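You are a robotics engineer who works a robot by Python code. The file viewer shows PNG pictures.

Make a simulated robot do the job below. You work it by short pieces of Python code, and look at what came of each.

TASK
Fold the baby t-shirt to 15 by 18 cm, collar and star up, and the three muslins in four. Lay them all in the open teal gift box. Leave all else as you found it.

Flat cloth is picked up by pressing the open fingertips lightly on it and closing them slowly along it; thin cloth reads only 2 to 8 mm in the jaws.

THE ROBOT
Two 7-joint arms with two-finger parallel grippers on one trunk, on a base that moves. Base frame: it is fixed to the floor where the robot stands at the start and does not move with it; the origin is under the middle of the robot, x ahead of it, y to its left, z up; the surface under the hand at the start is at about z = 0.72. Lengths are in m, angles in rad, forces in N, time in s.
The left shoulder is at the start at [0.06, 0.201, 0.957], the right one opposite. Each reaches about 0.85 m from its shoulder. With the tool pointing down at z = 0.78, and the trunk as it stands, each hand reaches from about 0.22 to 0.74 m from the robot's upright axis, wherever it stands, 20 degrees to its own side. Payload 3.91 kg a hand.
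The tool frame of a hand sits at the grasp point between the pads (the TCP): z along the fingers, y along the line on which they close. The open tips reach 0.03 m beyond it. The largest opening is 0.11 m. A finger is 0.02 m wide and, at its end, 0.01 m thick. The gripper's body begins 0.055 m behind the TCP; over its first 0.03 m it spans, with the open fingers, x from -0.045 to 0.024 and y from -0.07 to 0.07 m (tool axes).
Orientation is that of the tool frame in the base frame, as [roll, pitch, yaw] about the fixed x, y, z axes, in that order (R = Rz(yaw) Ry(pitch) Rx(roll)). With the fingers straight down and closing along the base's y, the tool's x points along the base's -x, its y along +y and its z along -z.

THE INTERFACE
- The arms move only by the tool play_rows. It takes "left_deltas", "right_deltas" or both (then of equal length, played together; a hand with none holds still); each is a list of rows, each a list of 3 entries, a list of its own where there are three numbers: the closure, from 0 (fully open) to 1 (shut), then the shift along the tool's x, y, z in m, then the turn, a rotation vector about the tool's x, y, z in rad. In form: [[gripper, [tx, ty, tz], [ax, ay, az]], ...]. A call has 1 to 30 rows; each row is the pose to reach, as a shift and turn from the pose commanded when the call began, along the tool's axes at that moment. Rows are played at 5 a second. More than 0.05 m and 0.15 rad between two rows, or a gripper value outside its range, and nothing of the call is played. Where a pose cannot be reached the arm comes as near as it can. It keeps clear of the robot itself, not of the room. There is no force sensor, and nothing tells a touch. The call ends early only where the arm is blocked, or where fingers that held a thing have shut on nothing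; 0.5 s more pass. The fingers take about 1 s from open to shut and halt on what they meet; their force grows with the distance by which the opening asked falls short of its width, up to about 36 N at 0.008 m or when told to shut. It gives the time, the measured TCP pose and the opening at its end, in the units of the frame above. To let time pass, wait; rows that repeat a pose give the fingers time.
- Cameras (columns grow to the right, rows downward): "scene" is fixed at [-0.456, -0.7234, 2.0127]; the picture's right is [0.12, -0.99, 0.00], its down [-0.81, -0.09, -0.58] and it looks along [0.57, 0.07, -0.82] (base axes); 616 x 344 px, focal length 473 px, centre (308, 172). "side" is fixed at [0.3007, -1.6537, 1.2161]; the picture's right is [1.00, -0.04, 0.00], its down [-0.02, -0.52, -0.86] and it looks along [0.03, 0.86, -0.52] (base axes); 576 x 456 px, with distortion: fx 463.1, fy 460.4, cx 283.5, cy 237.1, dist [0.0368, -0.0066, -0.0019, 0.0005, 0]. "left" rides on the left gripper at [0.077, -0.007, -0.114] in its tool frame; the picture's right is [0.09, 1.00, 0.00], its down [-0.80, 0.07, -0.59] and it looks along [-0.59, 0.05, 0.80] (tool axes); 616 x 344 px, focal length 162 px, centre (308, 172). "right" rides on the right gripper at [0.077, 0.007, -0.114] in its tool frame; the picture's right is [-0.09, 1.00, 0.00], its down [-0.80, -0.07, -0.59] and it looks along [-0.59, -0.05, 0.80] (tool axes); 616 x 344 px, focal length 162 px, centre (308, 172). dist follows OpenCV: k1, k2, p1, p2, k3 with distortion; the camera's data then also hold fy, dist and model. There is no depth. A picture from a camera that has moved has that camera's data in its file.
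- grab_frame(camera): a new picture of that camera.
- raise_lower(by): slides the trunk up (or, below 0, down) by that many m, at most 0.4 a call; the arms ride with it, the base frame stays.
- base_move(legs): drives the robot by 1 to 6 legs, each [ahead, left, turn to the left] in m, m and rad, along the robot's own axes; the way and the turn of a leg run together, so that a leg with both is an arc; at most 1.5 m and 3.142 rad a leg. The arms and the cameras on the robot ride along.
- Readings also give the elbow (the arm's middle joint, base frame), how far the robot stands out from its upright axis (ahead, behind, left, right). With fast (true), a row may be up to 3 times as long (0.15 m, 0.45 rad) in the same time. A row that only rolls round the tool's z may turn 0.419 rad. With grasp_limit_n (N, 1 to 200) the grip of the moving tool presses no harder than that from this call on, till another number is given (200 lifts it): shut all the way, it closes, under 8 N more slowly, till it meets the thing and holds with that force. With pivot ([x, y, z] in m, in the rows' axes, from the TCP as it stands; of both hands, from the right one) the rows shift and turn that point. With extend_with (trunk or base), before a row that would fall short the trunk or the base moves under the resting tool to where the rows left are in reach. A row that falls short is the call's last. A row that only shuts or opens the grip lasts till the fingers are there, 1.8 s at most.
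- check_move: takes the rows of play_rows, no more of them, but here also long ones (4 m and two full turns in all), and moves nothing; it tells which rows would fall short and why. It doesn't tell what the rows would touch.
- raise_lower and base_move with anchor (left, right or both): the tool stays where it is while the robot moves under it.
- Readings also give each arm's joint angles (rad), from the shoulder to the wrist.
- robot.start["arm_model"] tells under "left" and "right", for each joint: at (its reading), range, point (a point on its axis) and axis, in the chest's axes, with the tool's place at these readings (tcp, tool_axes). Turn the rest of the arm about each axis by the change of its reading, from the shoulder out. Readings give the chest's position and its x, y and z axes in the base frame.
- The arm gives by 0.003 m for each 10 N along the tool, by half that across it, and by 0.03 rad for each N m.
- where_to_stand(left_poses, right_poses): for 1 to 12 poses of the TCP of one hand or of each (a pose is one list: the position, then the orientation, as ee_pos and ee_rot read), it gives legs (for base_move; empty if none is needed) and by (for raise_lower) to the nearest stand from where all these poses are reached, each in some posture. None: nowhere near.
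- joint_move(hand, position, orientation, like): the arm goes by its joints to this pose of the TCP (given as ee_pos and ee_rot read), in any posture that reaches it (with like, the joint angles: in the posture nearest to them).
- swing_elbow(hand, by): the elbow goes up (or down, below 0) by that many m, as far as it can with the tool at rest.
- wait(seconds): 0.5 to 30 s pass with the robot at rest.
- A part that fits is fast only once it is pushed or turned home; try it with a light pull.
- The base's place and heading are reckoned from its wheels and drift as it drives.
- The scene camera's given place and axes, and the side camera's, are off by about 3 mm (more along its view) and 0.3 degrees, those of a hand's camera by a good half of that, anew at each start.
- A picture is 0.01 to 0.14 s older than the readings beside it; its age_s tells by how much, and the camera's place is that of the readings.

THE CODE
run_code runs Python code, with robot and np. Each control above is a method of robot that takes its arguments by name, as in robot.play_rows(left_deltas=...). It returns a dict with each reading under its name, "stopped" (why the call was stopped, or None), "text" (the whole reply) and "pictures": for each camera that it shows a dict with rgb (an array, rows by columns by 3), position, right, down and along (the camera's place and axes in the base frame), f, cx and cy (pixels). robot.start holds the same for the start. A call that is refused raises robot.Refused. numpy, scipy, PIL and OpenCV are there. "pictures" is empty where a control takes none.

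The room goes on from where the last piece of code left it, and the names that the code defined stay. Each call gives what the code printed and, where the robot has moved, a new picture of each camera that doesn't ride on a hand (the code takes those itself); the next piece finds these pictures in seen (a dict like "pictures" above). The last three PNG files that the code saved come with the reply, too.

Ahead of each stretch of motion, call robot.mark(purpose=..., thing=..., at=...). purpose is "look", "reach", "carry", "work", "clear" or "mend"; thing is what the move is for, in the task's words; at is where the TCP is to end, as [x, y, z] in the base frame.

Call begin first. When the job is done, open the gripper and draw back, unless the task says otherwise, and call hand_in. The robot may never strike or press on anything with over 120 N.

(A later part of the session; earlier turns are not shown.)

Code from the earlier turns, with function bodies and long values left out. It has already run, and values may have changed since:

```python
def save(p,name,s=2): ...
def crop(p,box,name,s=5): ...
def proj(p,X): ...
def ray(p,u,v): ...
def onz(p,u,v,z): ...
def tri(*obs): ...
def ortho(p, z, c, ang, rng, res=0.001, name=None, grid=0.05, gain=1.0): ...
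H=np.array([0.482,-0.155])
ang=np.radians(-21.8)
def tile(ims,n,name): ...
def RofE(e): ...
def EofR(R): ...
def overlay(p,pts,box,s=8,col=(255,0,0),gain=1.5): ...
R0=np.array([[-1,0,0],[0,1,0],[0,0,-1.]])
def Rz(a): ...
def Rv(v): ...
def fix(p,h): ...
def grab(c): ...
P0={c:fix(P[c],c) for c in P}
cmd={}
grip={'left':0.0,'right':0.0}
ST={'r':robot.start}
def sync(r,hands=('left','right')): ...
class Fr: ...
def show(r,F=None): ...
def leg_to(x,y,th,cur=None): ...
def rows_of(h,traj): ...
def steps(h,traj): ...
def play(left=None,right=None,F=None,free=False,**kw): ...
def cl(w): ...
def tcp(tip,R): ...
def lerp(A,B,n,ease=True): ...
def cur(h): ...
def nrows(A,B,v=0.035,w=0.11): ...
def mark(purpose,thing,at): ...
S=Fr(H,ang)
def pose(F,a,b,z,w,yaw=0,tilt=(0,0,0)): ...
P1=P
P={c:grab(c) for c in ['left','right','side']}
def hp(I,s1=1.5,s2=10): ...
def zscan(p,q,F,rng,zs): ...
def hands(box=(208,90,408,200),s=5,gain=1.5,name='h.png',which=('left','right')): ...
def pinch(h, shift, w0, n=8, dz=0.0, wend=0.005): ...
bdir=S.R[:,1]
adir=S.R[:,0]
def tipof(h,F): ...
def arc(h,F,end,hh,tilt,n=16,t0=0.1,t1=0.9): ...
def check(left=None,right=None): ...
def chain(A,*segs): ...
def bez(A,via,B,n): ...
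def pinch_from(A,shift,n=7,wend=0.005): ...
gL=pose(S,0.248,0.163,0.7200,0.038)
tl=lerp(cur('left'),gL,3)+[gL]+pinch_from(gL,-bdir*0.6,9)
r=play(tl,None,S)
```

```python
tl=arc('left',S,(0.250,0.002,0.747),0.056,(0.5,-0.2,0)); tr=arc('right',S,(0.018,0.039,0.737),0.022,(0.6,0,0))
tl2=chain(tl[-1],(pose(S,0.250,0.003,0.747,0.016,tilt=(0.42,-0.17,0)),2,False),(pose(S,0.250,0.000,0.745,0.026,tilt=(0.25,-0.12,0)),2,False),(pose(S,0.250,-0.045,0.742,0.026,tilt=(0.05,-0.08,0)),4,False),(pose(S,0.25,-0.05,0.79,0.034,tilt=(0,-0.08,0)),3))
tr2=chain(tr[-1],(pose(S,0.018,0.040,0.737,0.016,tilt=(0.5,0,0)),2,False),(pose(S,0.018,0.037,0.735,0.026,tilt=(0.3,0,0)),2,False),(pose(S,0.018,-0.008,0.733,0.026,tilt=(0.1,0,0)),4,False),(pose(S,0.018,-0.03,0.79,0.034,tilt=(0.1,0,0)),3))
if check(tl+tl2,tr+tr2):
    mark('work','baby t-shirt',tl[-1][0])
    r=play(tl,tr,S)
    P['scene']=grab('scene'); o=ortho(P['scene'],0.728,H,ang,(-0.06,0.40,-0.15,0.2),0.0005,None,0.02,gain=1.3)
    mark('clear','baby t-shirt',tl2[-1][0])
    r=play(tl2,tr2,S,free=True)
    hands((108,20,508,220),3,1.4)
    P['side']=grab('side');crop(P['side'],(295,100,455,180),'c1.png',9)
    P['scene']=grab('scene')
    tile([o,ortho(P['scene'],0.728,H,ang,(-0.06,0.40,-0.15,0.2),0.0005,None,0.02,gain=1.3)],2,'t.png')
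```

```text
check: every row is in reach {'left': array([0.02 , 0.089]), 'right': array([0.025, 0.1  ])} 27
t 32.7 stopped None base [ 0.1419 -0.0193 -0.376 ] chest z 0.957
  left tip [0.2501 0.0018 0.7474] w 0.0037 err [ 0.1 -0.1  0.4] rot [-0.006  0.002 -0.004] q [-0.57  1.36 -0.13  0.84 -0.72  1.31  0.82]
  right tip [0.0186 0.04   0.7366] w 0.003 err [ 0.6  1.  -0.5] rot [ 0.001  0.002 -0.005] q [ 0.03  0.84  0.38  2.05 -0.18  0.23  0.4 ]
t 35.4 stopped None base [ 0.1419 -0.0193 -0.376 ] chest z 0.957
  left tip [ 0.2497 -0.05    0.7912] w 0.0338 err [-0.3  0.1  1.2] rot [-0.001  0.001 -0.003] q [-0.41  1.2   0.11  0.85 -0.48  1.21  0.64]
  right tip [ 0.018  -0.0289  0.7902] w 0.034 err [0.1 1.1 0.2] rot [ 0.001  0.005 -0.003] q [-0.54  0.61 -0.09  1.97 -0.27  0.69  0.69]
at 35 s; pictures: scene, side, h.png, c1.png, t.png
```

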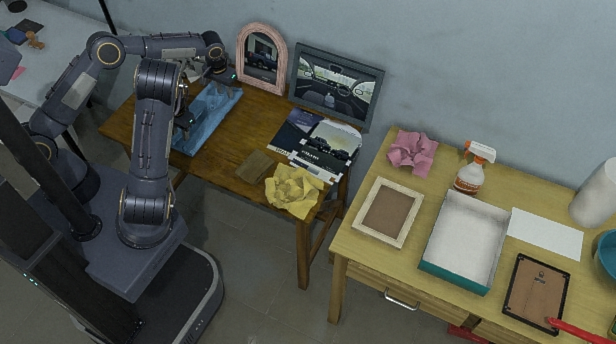

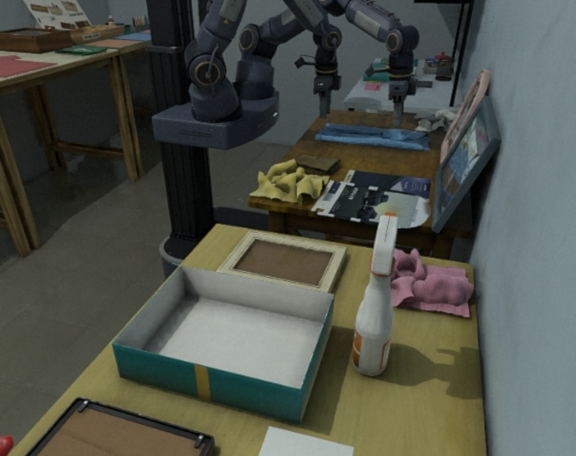

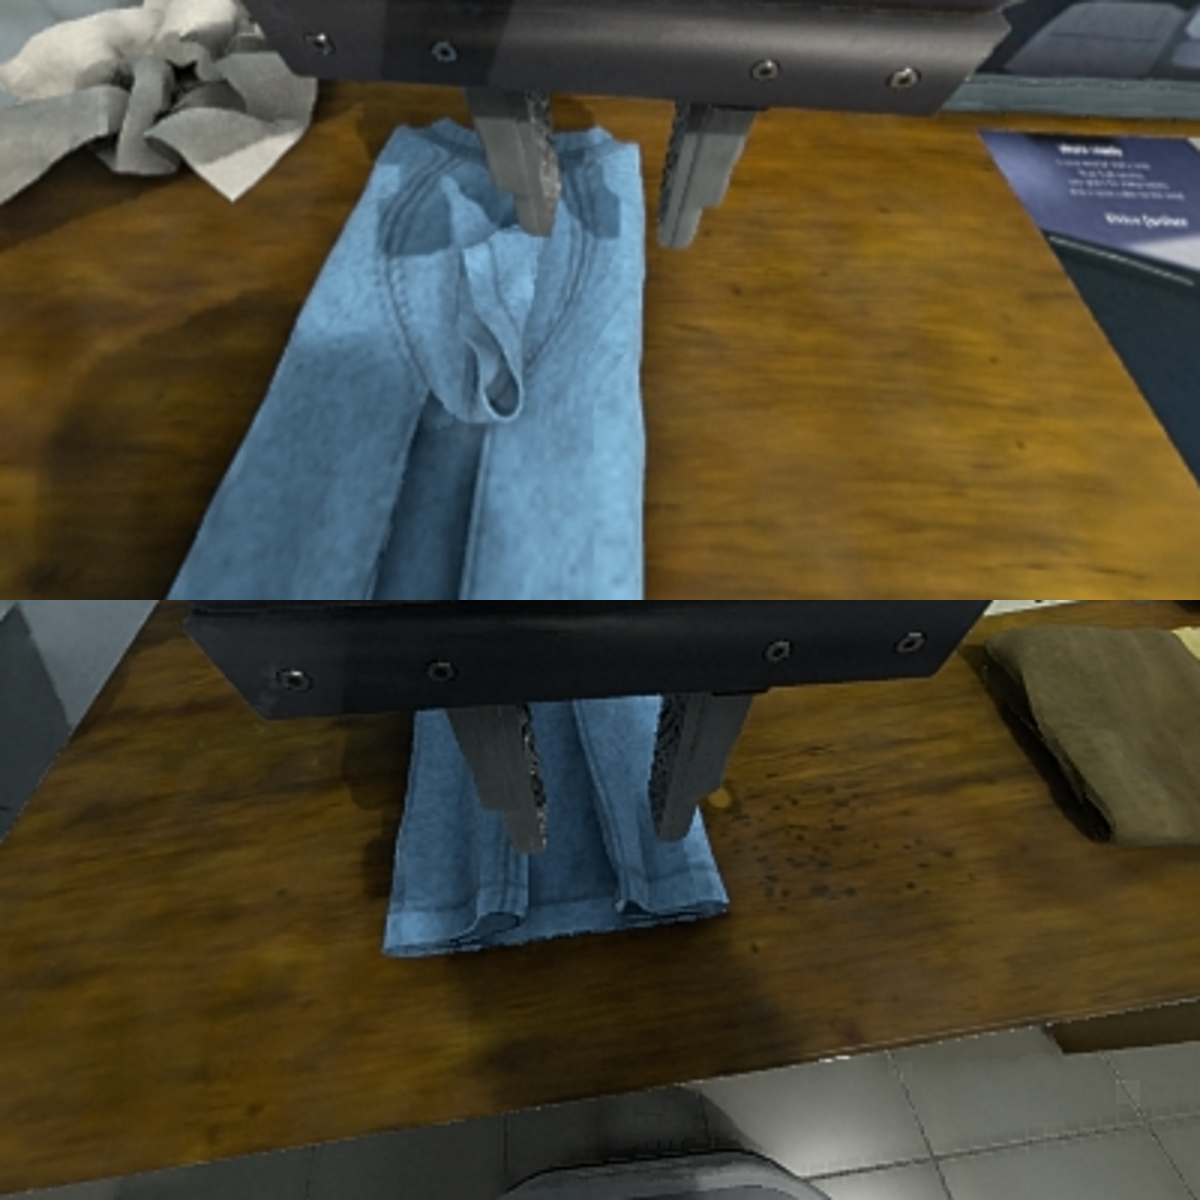

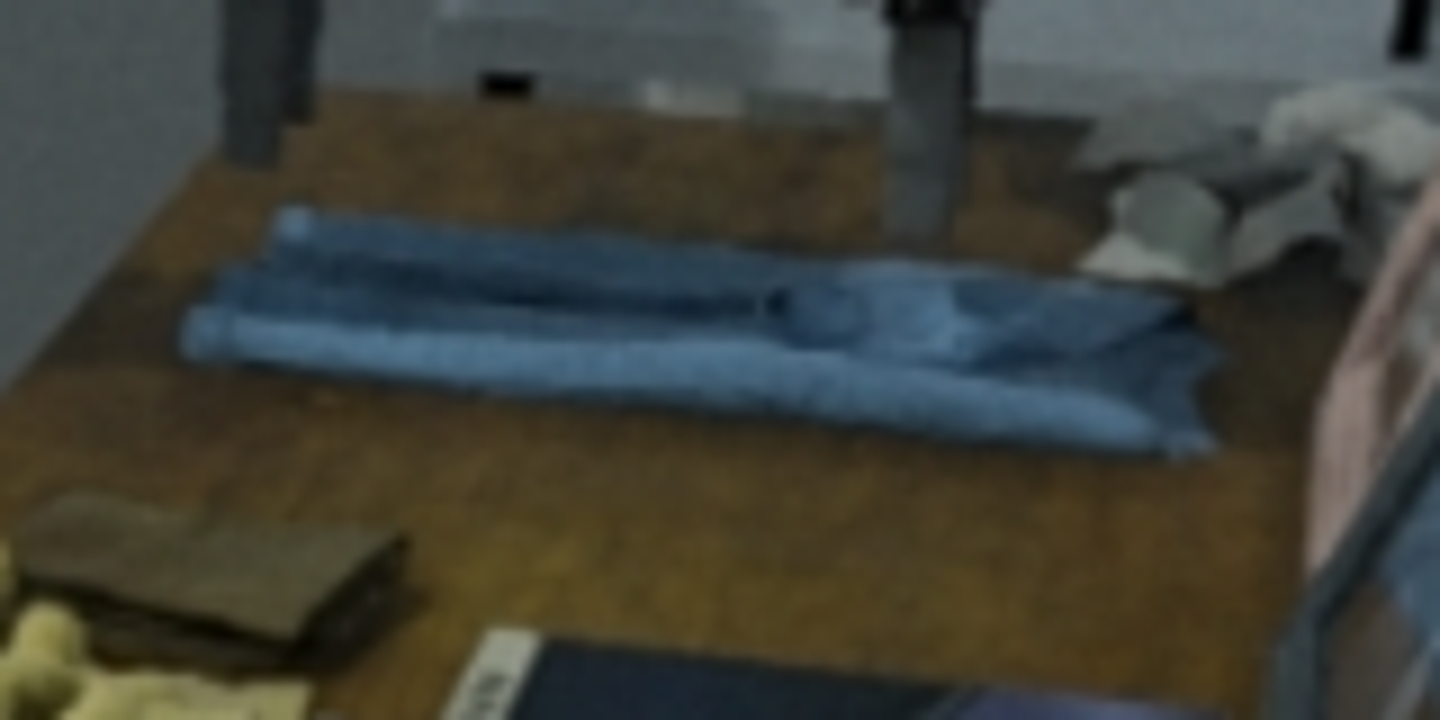

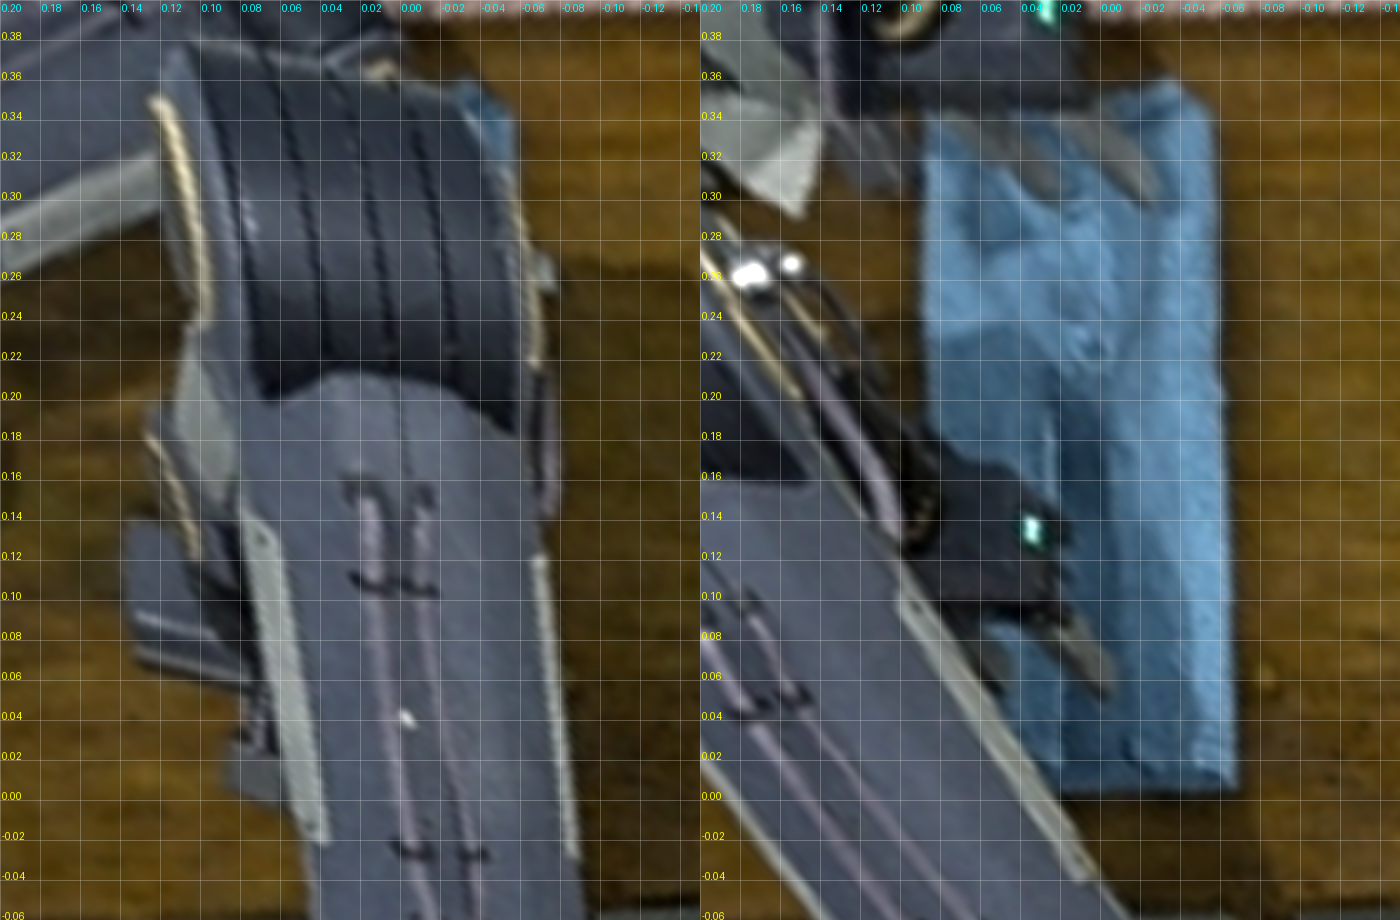

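```python
tile([ortho(P['left'],0.728,H,ang,(0.14,0.40,-0.16,0.16),0.0003,None,0.02,gain=1.3),ortho(P['right'],0.726,H,ang,(-0.07,0.10,-0.16,0.16),0.0003,None,0.02,gain=1.6)],1,'t.png')
ST['r']['chest position'], robot.start['arm_model']['left']['range']
```

```text
at 35 s; pictures: t.png
```

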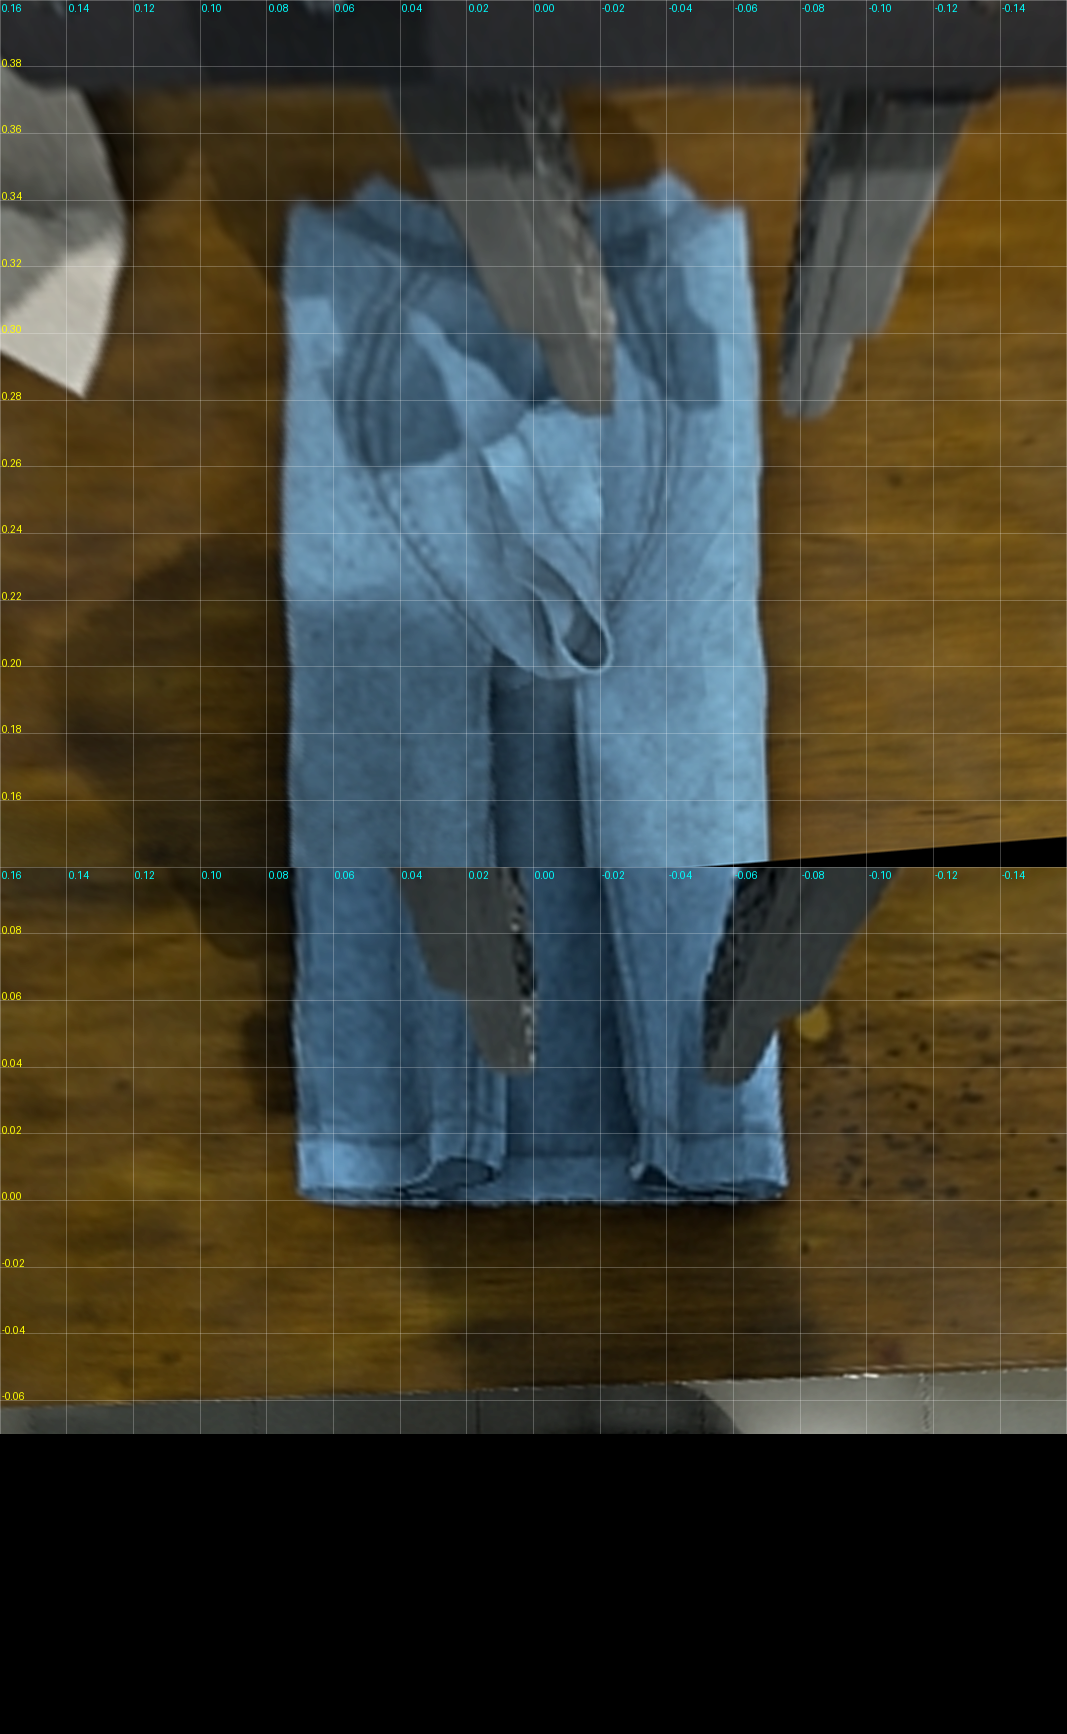

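```python
def pose2(F,a,b,z,w,yaw,lean=0,pitch=0):
    # lean: about a (negative leans the body to +b); pitch: about b (positive leans the body to +a)
    R=F.R@Rv([0,pitch,0])@Rv([lean,0,0])@Rz(yaw)@R0
    return (tcp(F.w(a,b,z),R),R,cl(w))
ln=0.22
gL=pose2(S,0.314,0.056,0.755,0.036,-np.pi/2,-ln); gR=pose2(S,0.314,-0.046,0.755,0.036,np.pi/2,ln)
tl=bez(cur('left'),[S.w(0.25,0.10,0.84),S.w(0.30,0.11,0.84)],gL,15)
tr=bez(cur('right'),[S.w(0.02,-0.17,0.84),S.w(0.30,-0.13,0.84)],gR,15)
ok=check(tl,tr)
def arcp(F,A,end,hh,tilt,n=16,t0=0.1,t1=0.9):
    p,Rs,g=A; s0=F.l(p+0.03*Rs[:,2]); end=np.array(end,float); out=[]
    for i in range(1,n+1):
        s=i/n; s=0.6*s+0.4*(0.5-0.5*np.cos(np.pi*s)); ph=np.pi*s
        u=0.75*(1-np.cos(ph))/2+0.25*s
        X=s0+(end-s0)*u; X[2]+=hh*np.sin(ph)
        k=np.clip((s-t0)/(t1-t0),0,1)
        R=Rv(F.R@np.array(tilt,float)*k)@Rs
        out.append((tcp(F.w(*X),R),R,1.0))
    return out
dL=pose2(S,0.30,0.056,0.7245,0.0,-np.pi/2,-ln); dR=pose2(S,0.30,-0.046,0.7245,0.0,np.pi/2,ln)
for tt in (0.65,0.45):
    al=arcp(S,dL,(0.052,0.052,0.748),0.095,(0,-tt,0),14); ar=arcp(S,dR,(0.052,-0.052,0.748),0.095,(0,-tt,0),14)
    check(tl+[dL]+al,tr+[dR]+ar)
```

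```text
check: every row is in reach {'left': array([0.021, 0.135]), 'right': array([0.037, 0.135])} 15
check: every row is in reach {'left': array([0.034, 0.135]), 'right': array([0.037, 0.135])} 30
check: every row is in reach {'left': array([0.034, 0.135]), 'right': array([0.037, 0.135])} 30
at 35 s; pictures: scene, side
```

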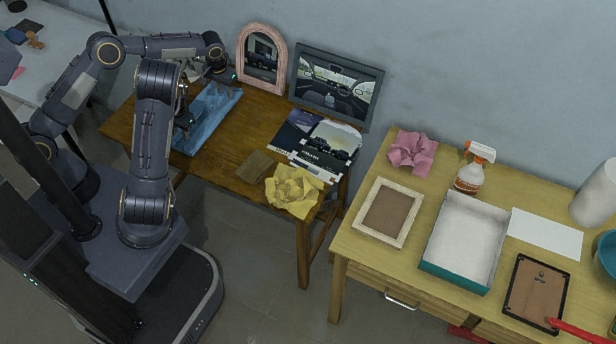

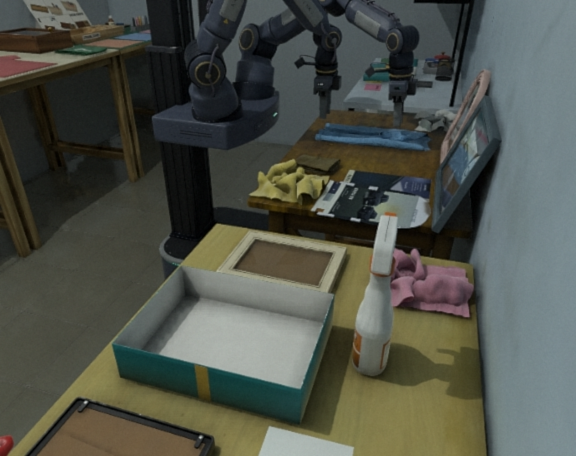

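```python
X,e=tri((P0['scene'],778/3,66/3),(P0['side'],1452/3,212/3)); print('frame top',S.l(X),e)
print('frame foot',S.l(onz(P1['left'] if False else P0['left'],195/2.5,514/2.5,0.722)))
print({h:np.round(tipof(h,S),4) for h in cmd},grip,len(tl),len(tr))
crop(P0['side'],(420,60,520,180),'c1.png',8)
```

```text
frame top [ 0.46083456 -0.07407322  0.96461641] [array([-0.5,  2.9]), array([ 3.3, -3. ])]
frame foot [ 0.39209466 -0.19810627  0.722     ]
{'left': array([ 0.2497, -0.05  ,  0.7912]), 'right': array([ 0.018 , -0.0289,  0.7902])} {'left': np.float64(0.6909090909090909), 'right': np.float64(0.6909090909090909)} 15 15
at 35 s; pictures: c1.png
```

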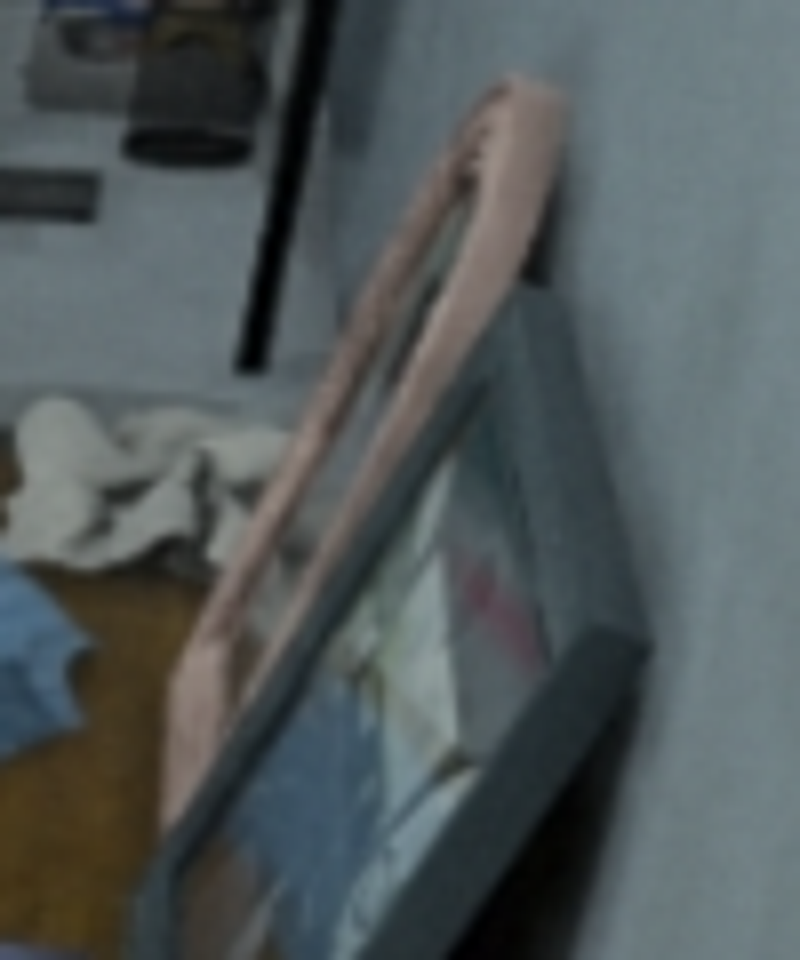

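```python
gL=pose2(S,0.311,0.056,0.757,0.038,-np.pi/2,-ln); gR=pose2(S,0.311,-0.046,0.757,0.038,np.pi/2,ln)
tl=bez(cur('left'),[S.w(0.24,0.10,0.84),S.w(0.28,0.11,0.84)],gL,15)
tr=bez(cur('right'),[S.w(0.02,-0.17,0.84),S.w(0.28,-0.13,0.84)],gR,15)
if check(tl,tr):
    mark('reach','baby t-shirt',gL[0]-[0,0,0.032])
    r=play(tl,tr,S,free=True)
    hands((108,20,508,220),3,1.4)
    tile([ortho(P['left'],0.728,H,ang,(0.2,0.42,-0.12,0.12),0.0004,None,0.02,gain=1.5),ortho(P['right'],0.728,H,ang,(0.2,0.42,-0.12,0.12),0.0004,None,0.02,gain=1.5)],2,'t.png')
```

```text
check: every row is in reach {'left': array([0.021, 0.135]), 'right': array([0.036, 0.135])} 15
t 39.5 stopped None base [ 0.1419 -0.0193 -0.376 ] chest z 0.956
  left tip [0.3115 0.0562 0.7566] w 0.0367 err [ 0.5  0.2 -0.4] rot [-0.002  0.     0.002] q [-0.03  1.31  0.48  0.62 -0.61  1.32 -1.23]
  right tip [ 0.3118 -0.0467  0.758 ] w 0.037 err [ 0.8 -0.8  1. ] rot [ 0.004 -0.     0.001] q [-0.09  1.3   0.31  0.6  -0.44  1.3  -1.27]
at 40 s; pictures: scene, side, h.png, t.png
```

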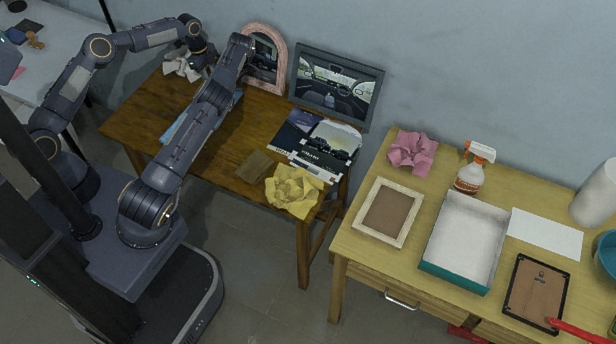

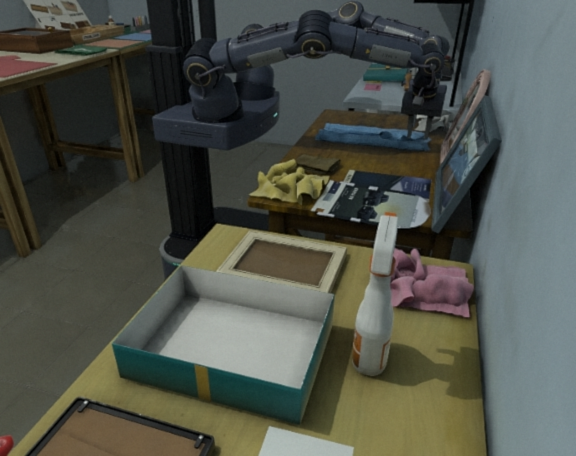

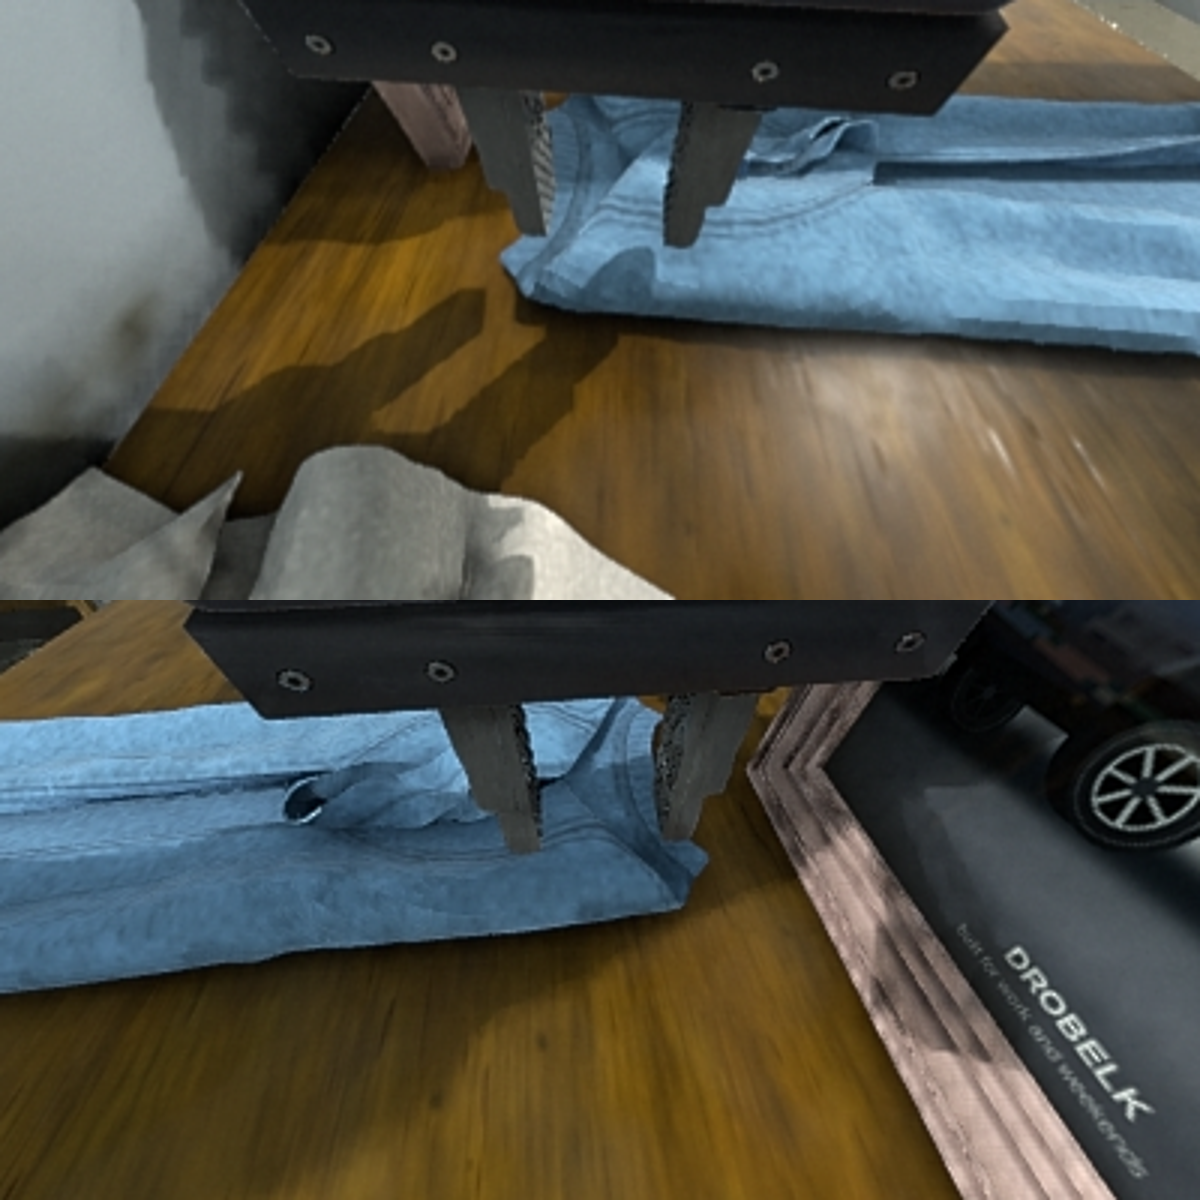

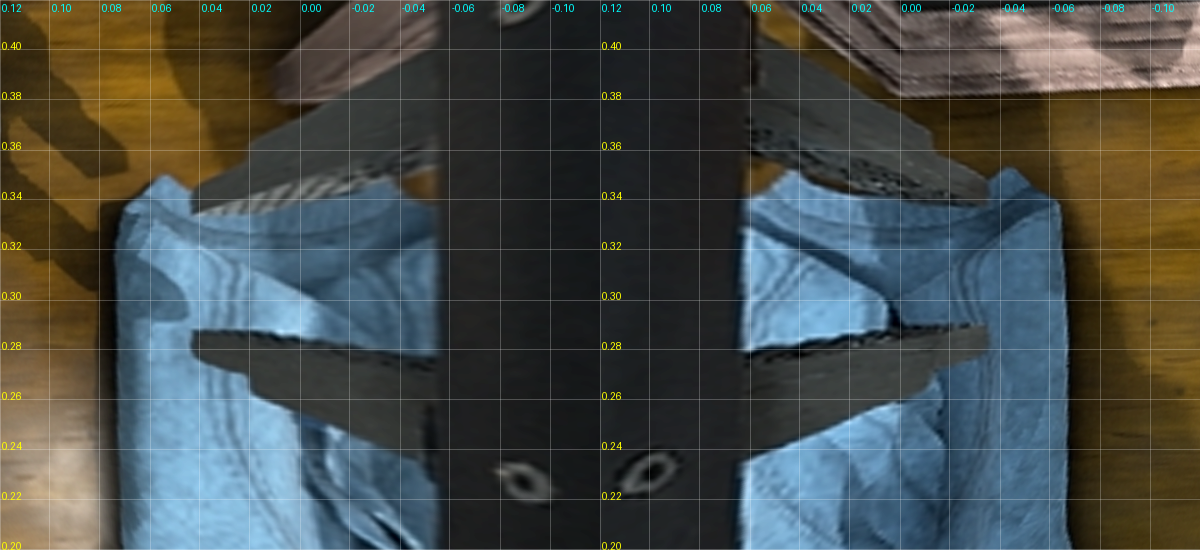

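```python
gL=pose2(S,0.311,0.058,0.7243,0.038,-np.pi/2,-ln); gR=pose2(S,0.311,-0.048,0.7243,0.038,np.pi/2,ln)
tl=lerp(cur('left'),gL,4)+[gL]+pinch_from(gL,-adir*0.6,9); tr=lerp(cur('right'),gR,4)+[gR]+pinch_from(gR,-adir*0.6,9)
if check(tl,tr):
    r=play(tl,tr,S)
    hands()
    tile([ortho(P['left'],0.728,H,ang,(0.1,0.42,-0.12,0.12),0.0004,None,0.02,gain=1.5),ortho(P['right'],0.728,H,ang,(0.1,0.42,-0.12,0.12),0.0004,None,0.02,gain=1.5)],2,'t.png')
```

```text
check: every row is in reach {'left': array([0.01 , 0.001]), 'right': array([0.01 , 0.001])} 15
t 43.4 stopped None base [ 0.1419 -0.0193 -0.376 ] chest z 0.956
  left tip [0.3019 0.0587 0.7267] w 0.004 err [0.7 0.7 2.4] rot [-0.002 -0.006 -0.002] q [ 0.01  1.31  0.46  0.72 -0.62  1.22 -1.21]
  right tip [ 0.3018 -0.0476  0.7265] w 0.007 err [0.4 0.3 2.2] rot [-0.    -0.009 -0.006] q [-0.06  1.3   0.3   0.72 -0.45  1.18 -1.25]
at 43 s; pictures: scene, side, h.png, t.png
```

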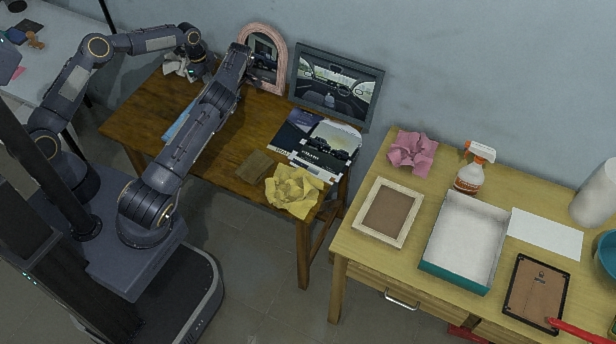

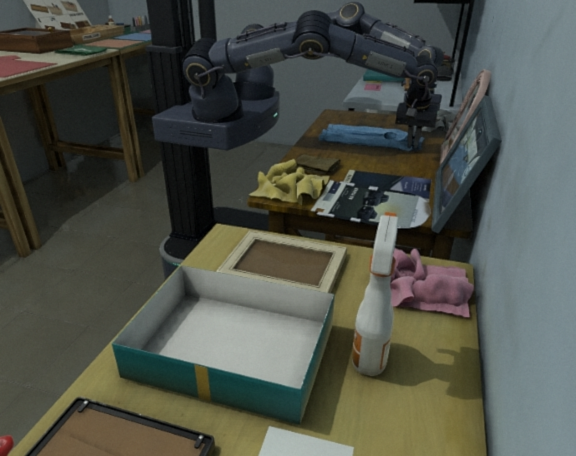

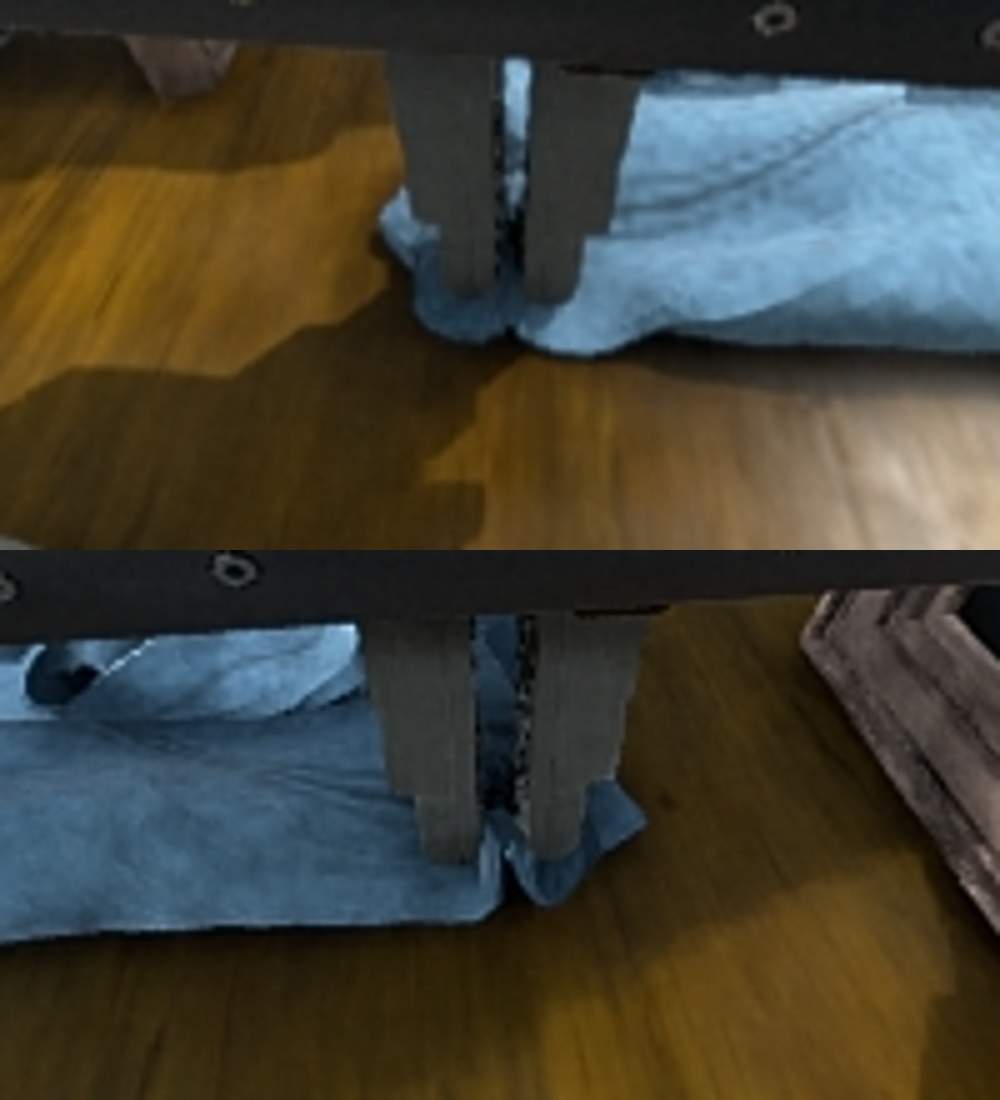

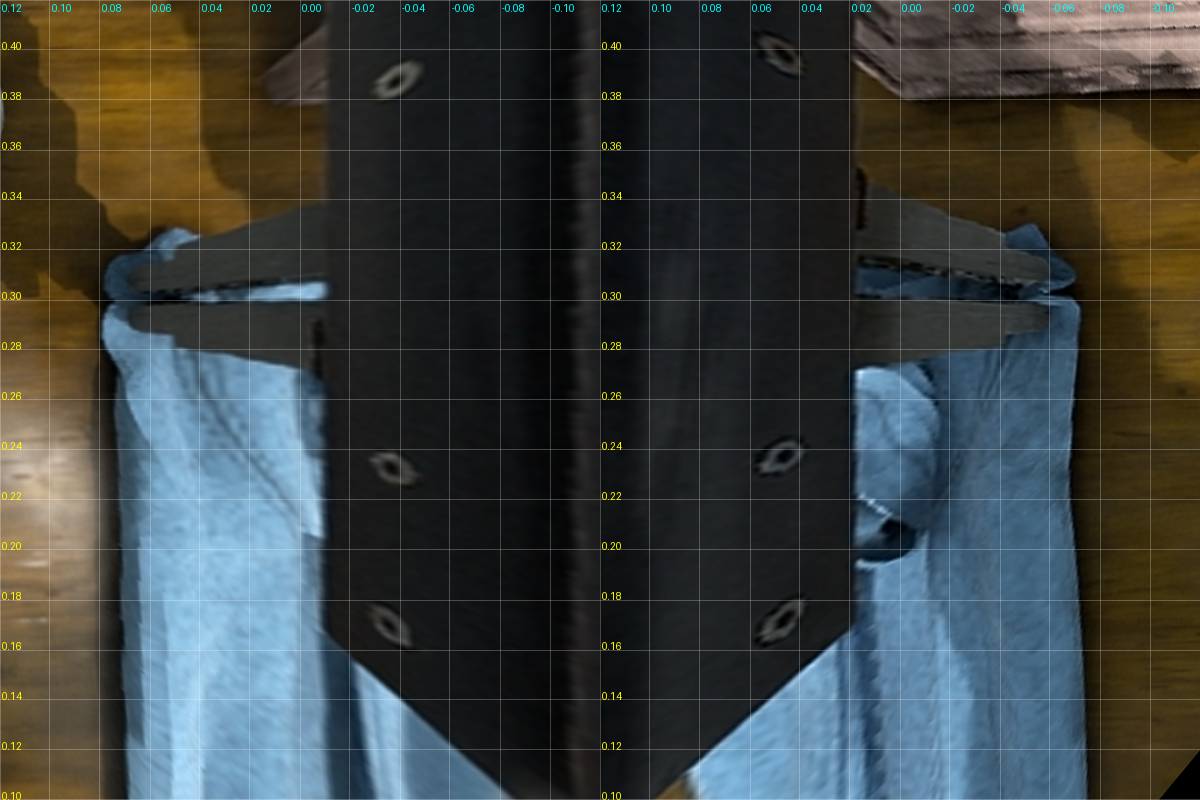

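```python
al=arcp(S,cur('left'),(0.056,0.053,0.748),0.095,(0,-0.65,0),20); ar=arcp(S,cur('right'),(0.056,-0.056,0.748),0.095,(0,-0.65,0),20)
if check(al,ar):
    mark('work','baby t-shirt',al[-1][0])
    r=play(al,ar,S,free=True)
    hands((108,20,508,220),3,1.4)
    P['side']=grab('side');crop(P['side'],(295,100,455,180),'c1.png',9)
    tile([ortho(P['left'],0.728,H,ang,(-0.06,0.26,-0.12,0.12),0.0004,None,0.02,gain=1.5),ortho(P['right'],0.728,H,ang,(-0.06,0.26,-0.12,0.12),0.0004,None,0.02,gain=1.5)],2,'t.png')
```

```text
check: every row is in reach {'left': array([0.023, 0.05 ]), 'right': array([0.023, 0.05 ])} 20
t 48.0 stopped None base [ 0.1419 -0.0193 -0.376 ] chest z 0.957
  left tip [0.0547 0.0537 0.7489] w 0.0037 err [-1.2  0.7  1. ] rot [ 0.003  0.003 -0.006] q [-0.1   0.74  0.28  2.39 -2.49  0.7   0.98]
  right tip [ 0.0551 -0.0558  0.7463] w 0.006 err [-1.   0.2 -1.7] rot [-0.004 -0.001  0.003] q [-1.23  1.14 -1.    2.4  -0.59 -0.69 -0.35]
at 48 s; pictures: scene, side, h.png, c1.png, t.png
```

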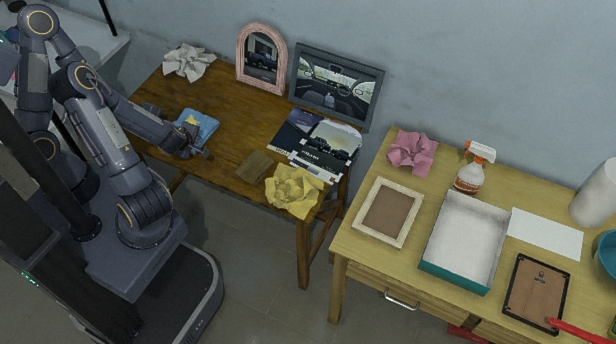

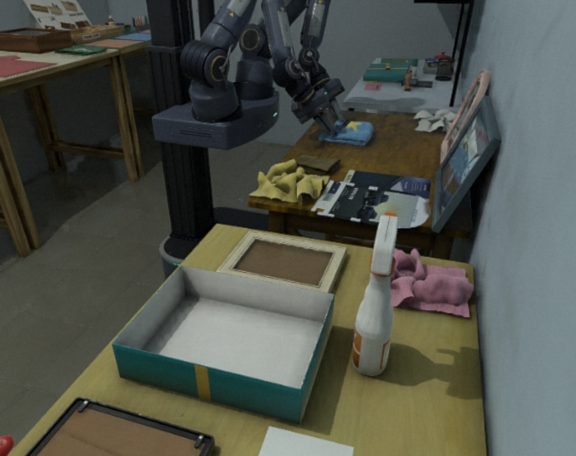

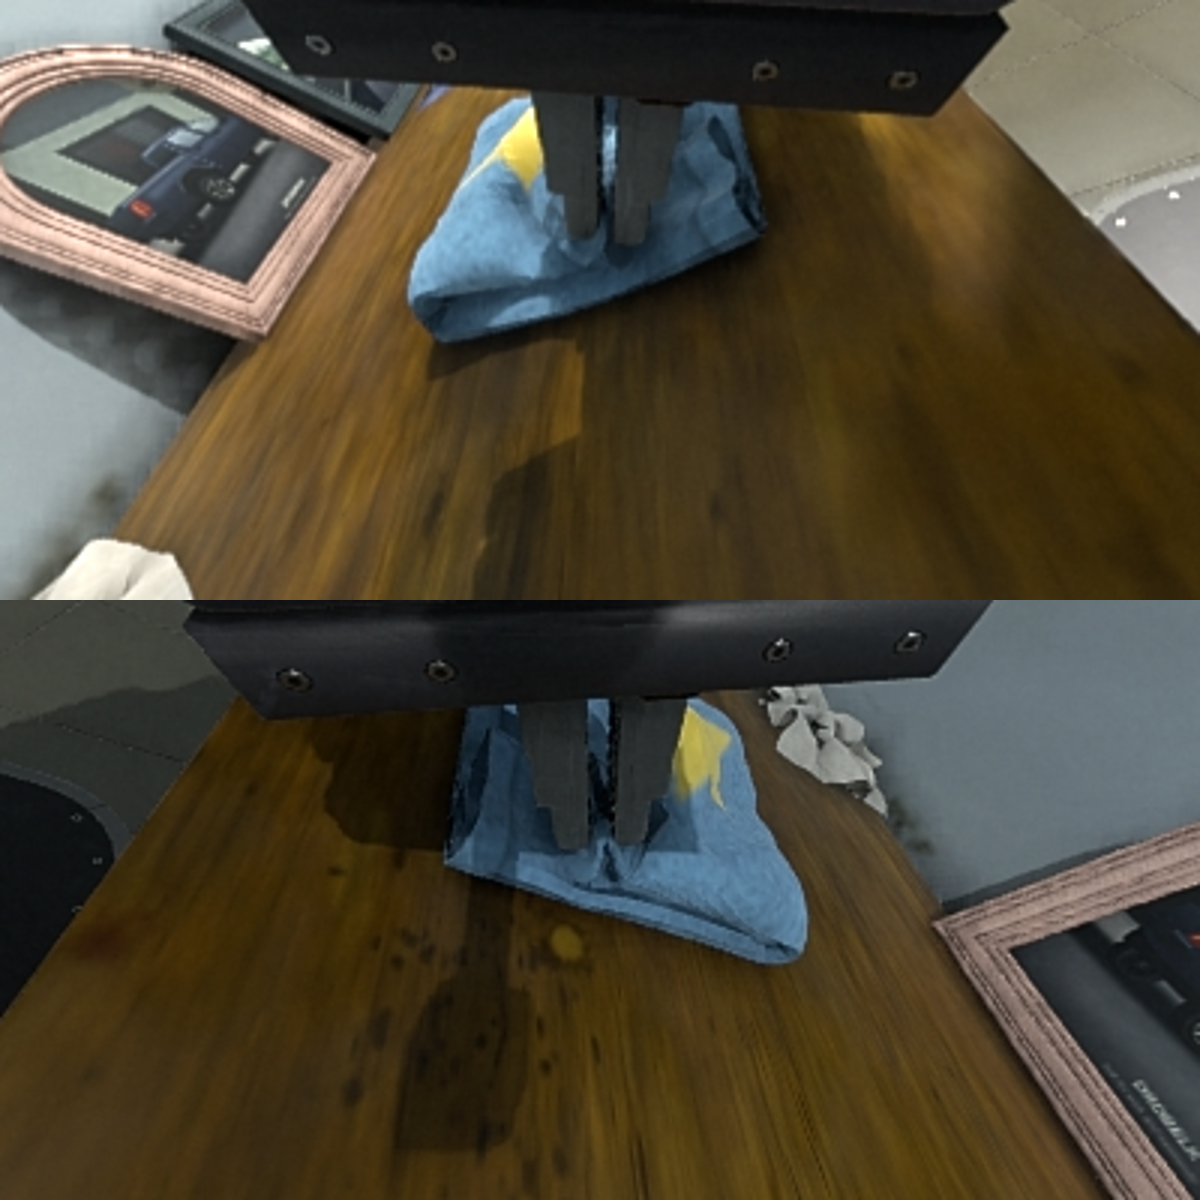

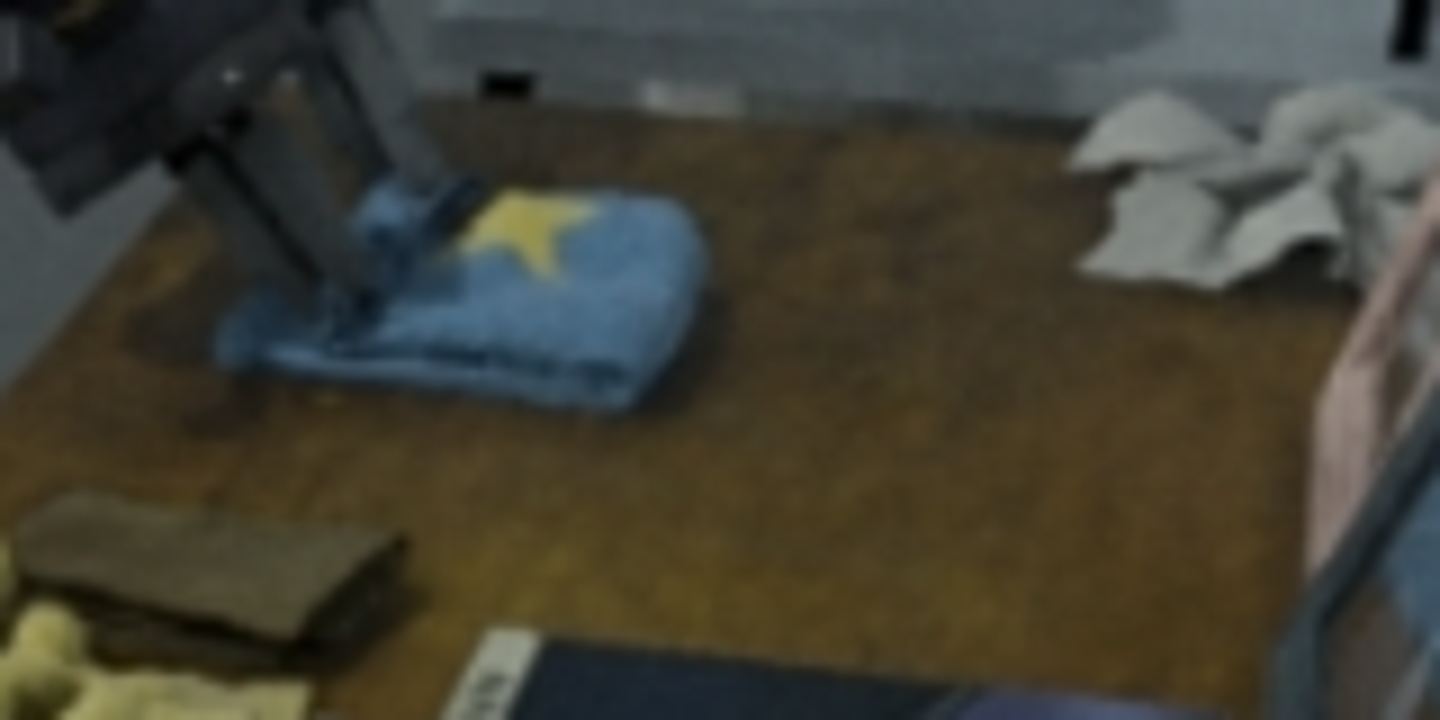

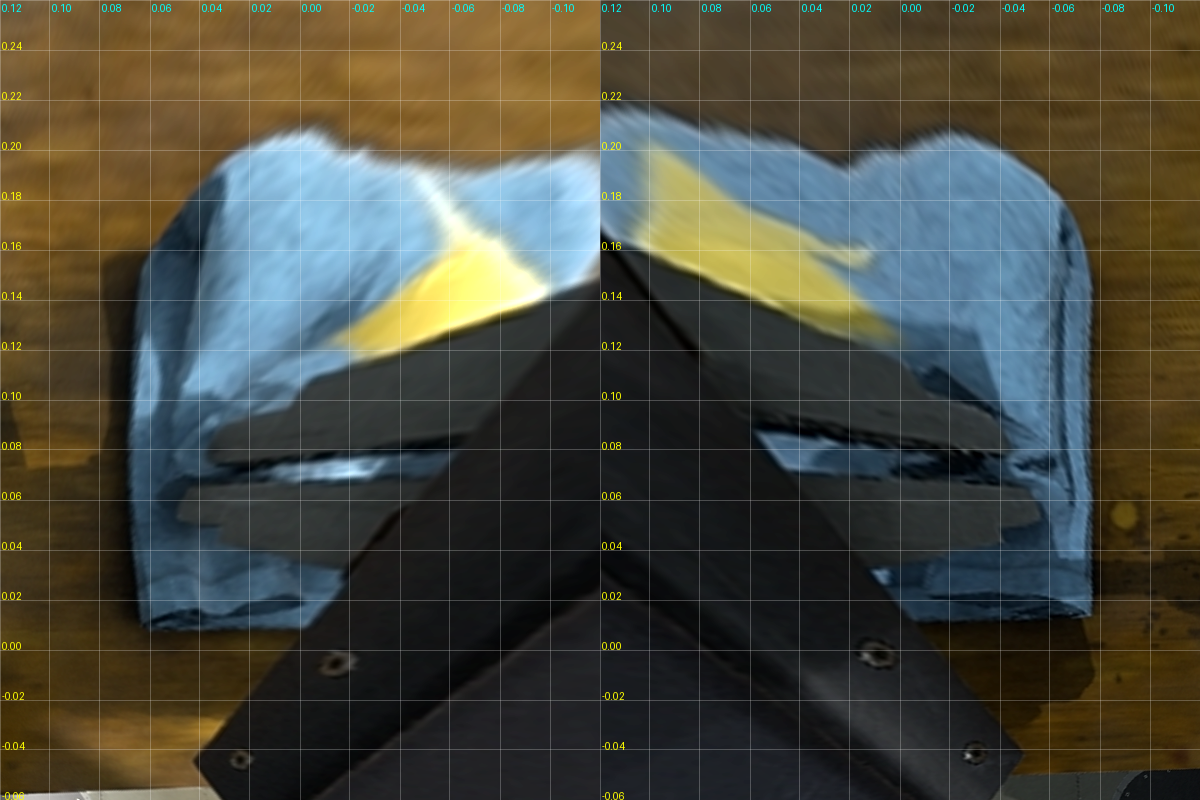

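```python
def rel(h,b,yaw,lean):
    return chain(cur(h),(pose2(S,0.057,b,0.748,0.018,yaw,lean,-0.52),2,False),(pose2(S,0.055,b,0.746,0.028,yaw,lean,-0.32),2,False),
       (pose2(S,0.025,b,0.743,0.028,yaw,lean,-0.15),3,False),(pose2(S,-0.012,b,0.741,0.028,yaw,lean,-0.08),3,False),(pose2(S,-0.01,b*1.7,0.80,0.034,yaw,lean*0.7,0.0),4))
tl=rel('left',0.053,-np.pi/2,-ln); tr=rel('right',-0.056,np.pi/2,ln)
if check(tl,tr):
    mark('clear','baby t-shirt',tl[-1][0])
    r=play(tl,tr,S,free=True)
    hands((108,20,508,220),3,1.4)
    P['side']=grab('side');crop(P['side'],(295,100,455,180),'c1.png',9)
    P['scene']=grab('scene')
    tile([ortho(P[c],0.735,H,ang,(-0.06,0.26,-0.12,0.12),0.0004,None,0.02,gain=1.4) for c in('left','right','scene')],3,'t.png')
```

```text
check: every row is in reach {'left': array([0.021, 0.1  ]), 'right': array([0.021, 0.1  ])} 14
t 52.1 stopped None base [ 0.1419 -0.0193 -0.376 ] chest z 0.956
  left tip [-0.0088  0.0896  0.7985] w 0.034 err [ 1.1 -0.5 -1.5] rot [-0.003 -0.005  0.003] q [ 0.13  0.48  0.55  2.15 -0.65  0.75 -0.68]
  right tip [-0.0095 -0.0945  0.7999] w 0.0328 err [ 0.4  0.8 -0. ] rot [-0.002 -0.001 -0.004] q [-1.23  0.82 -1.22  2.15 -2.35 -0.84  1.12]
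at 52 s; pictures: scene, side, h.png, c1.png, t.png
```

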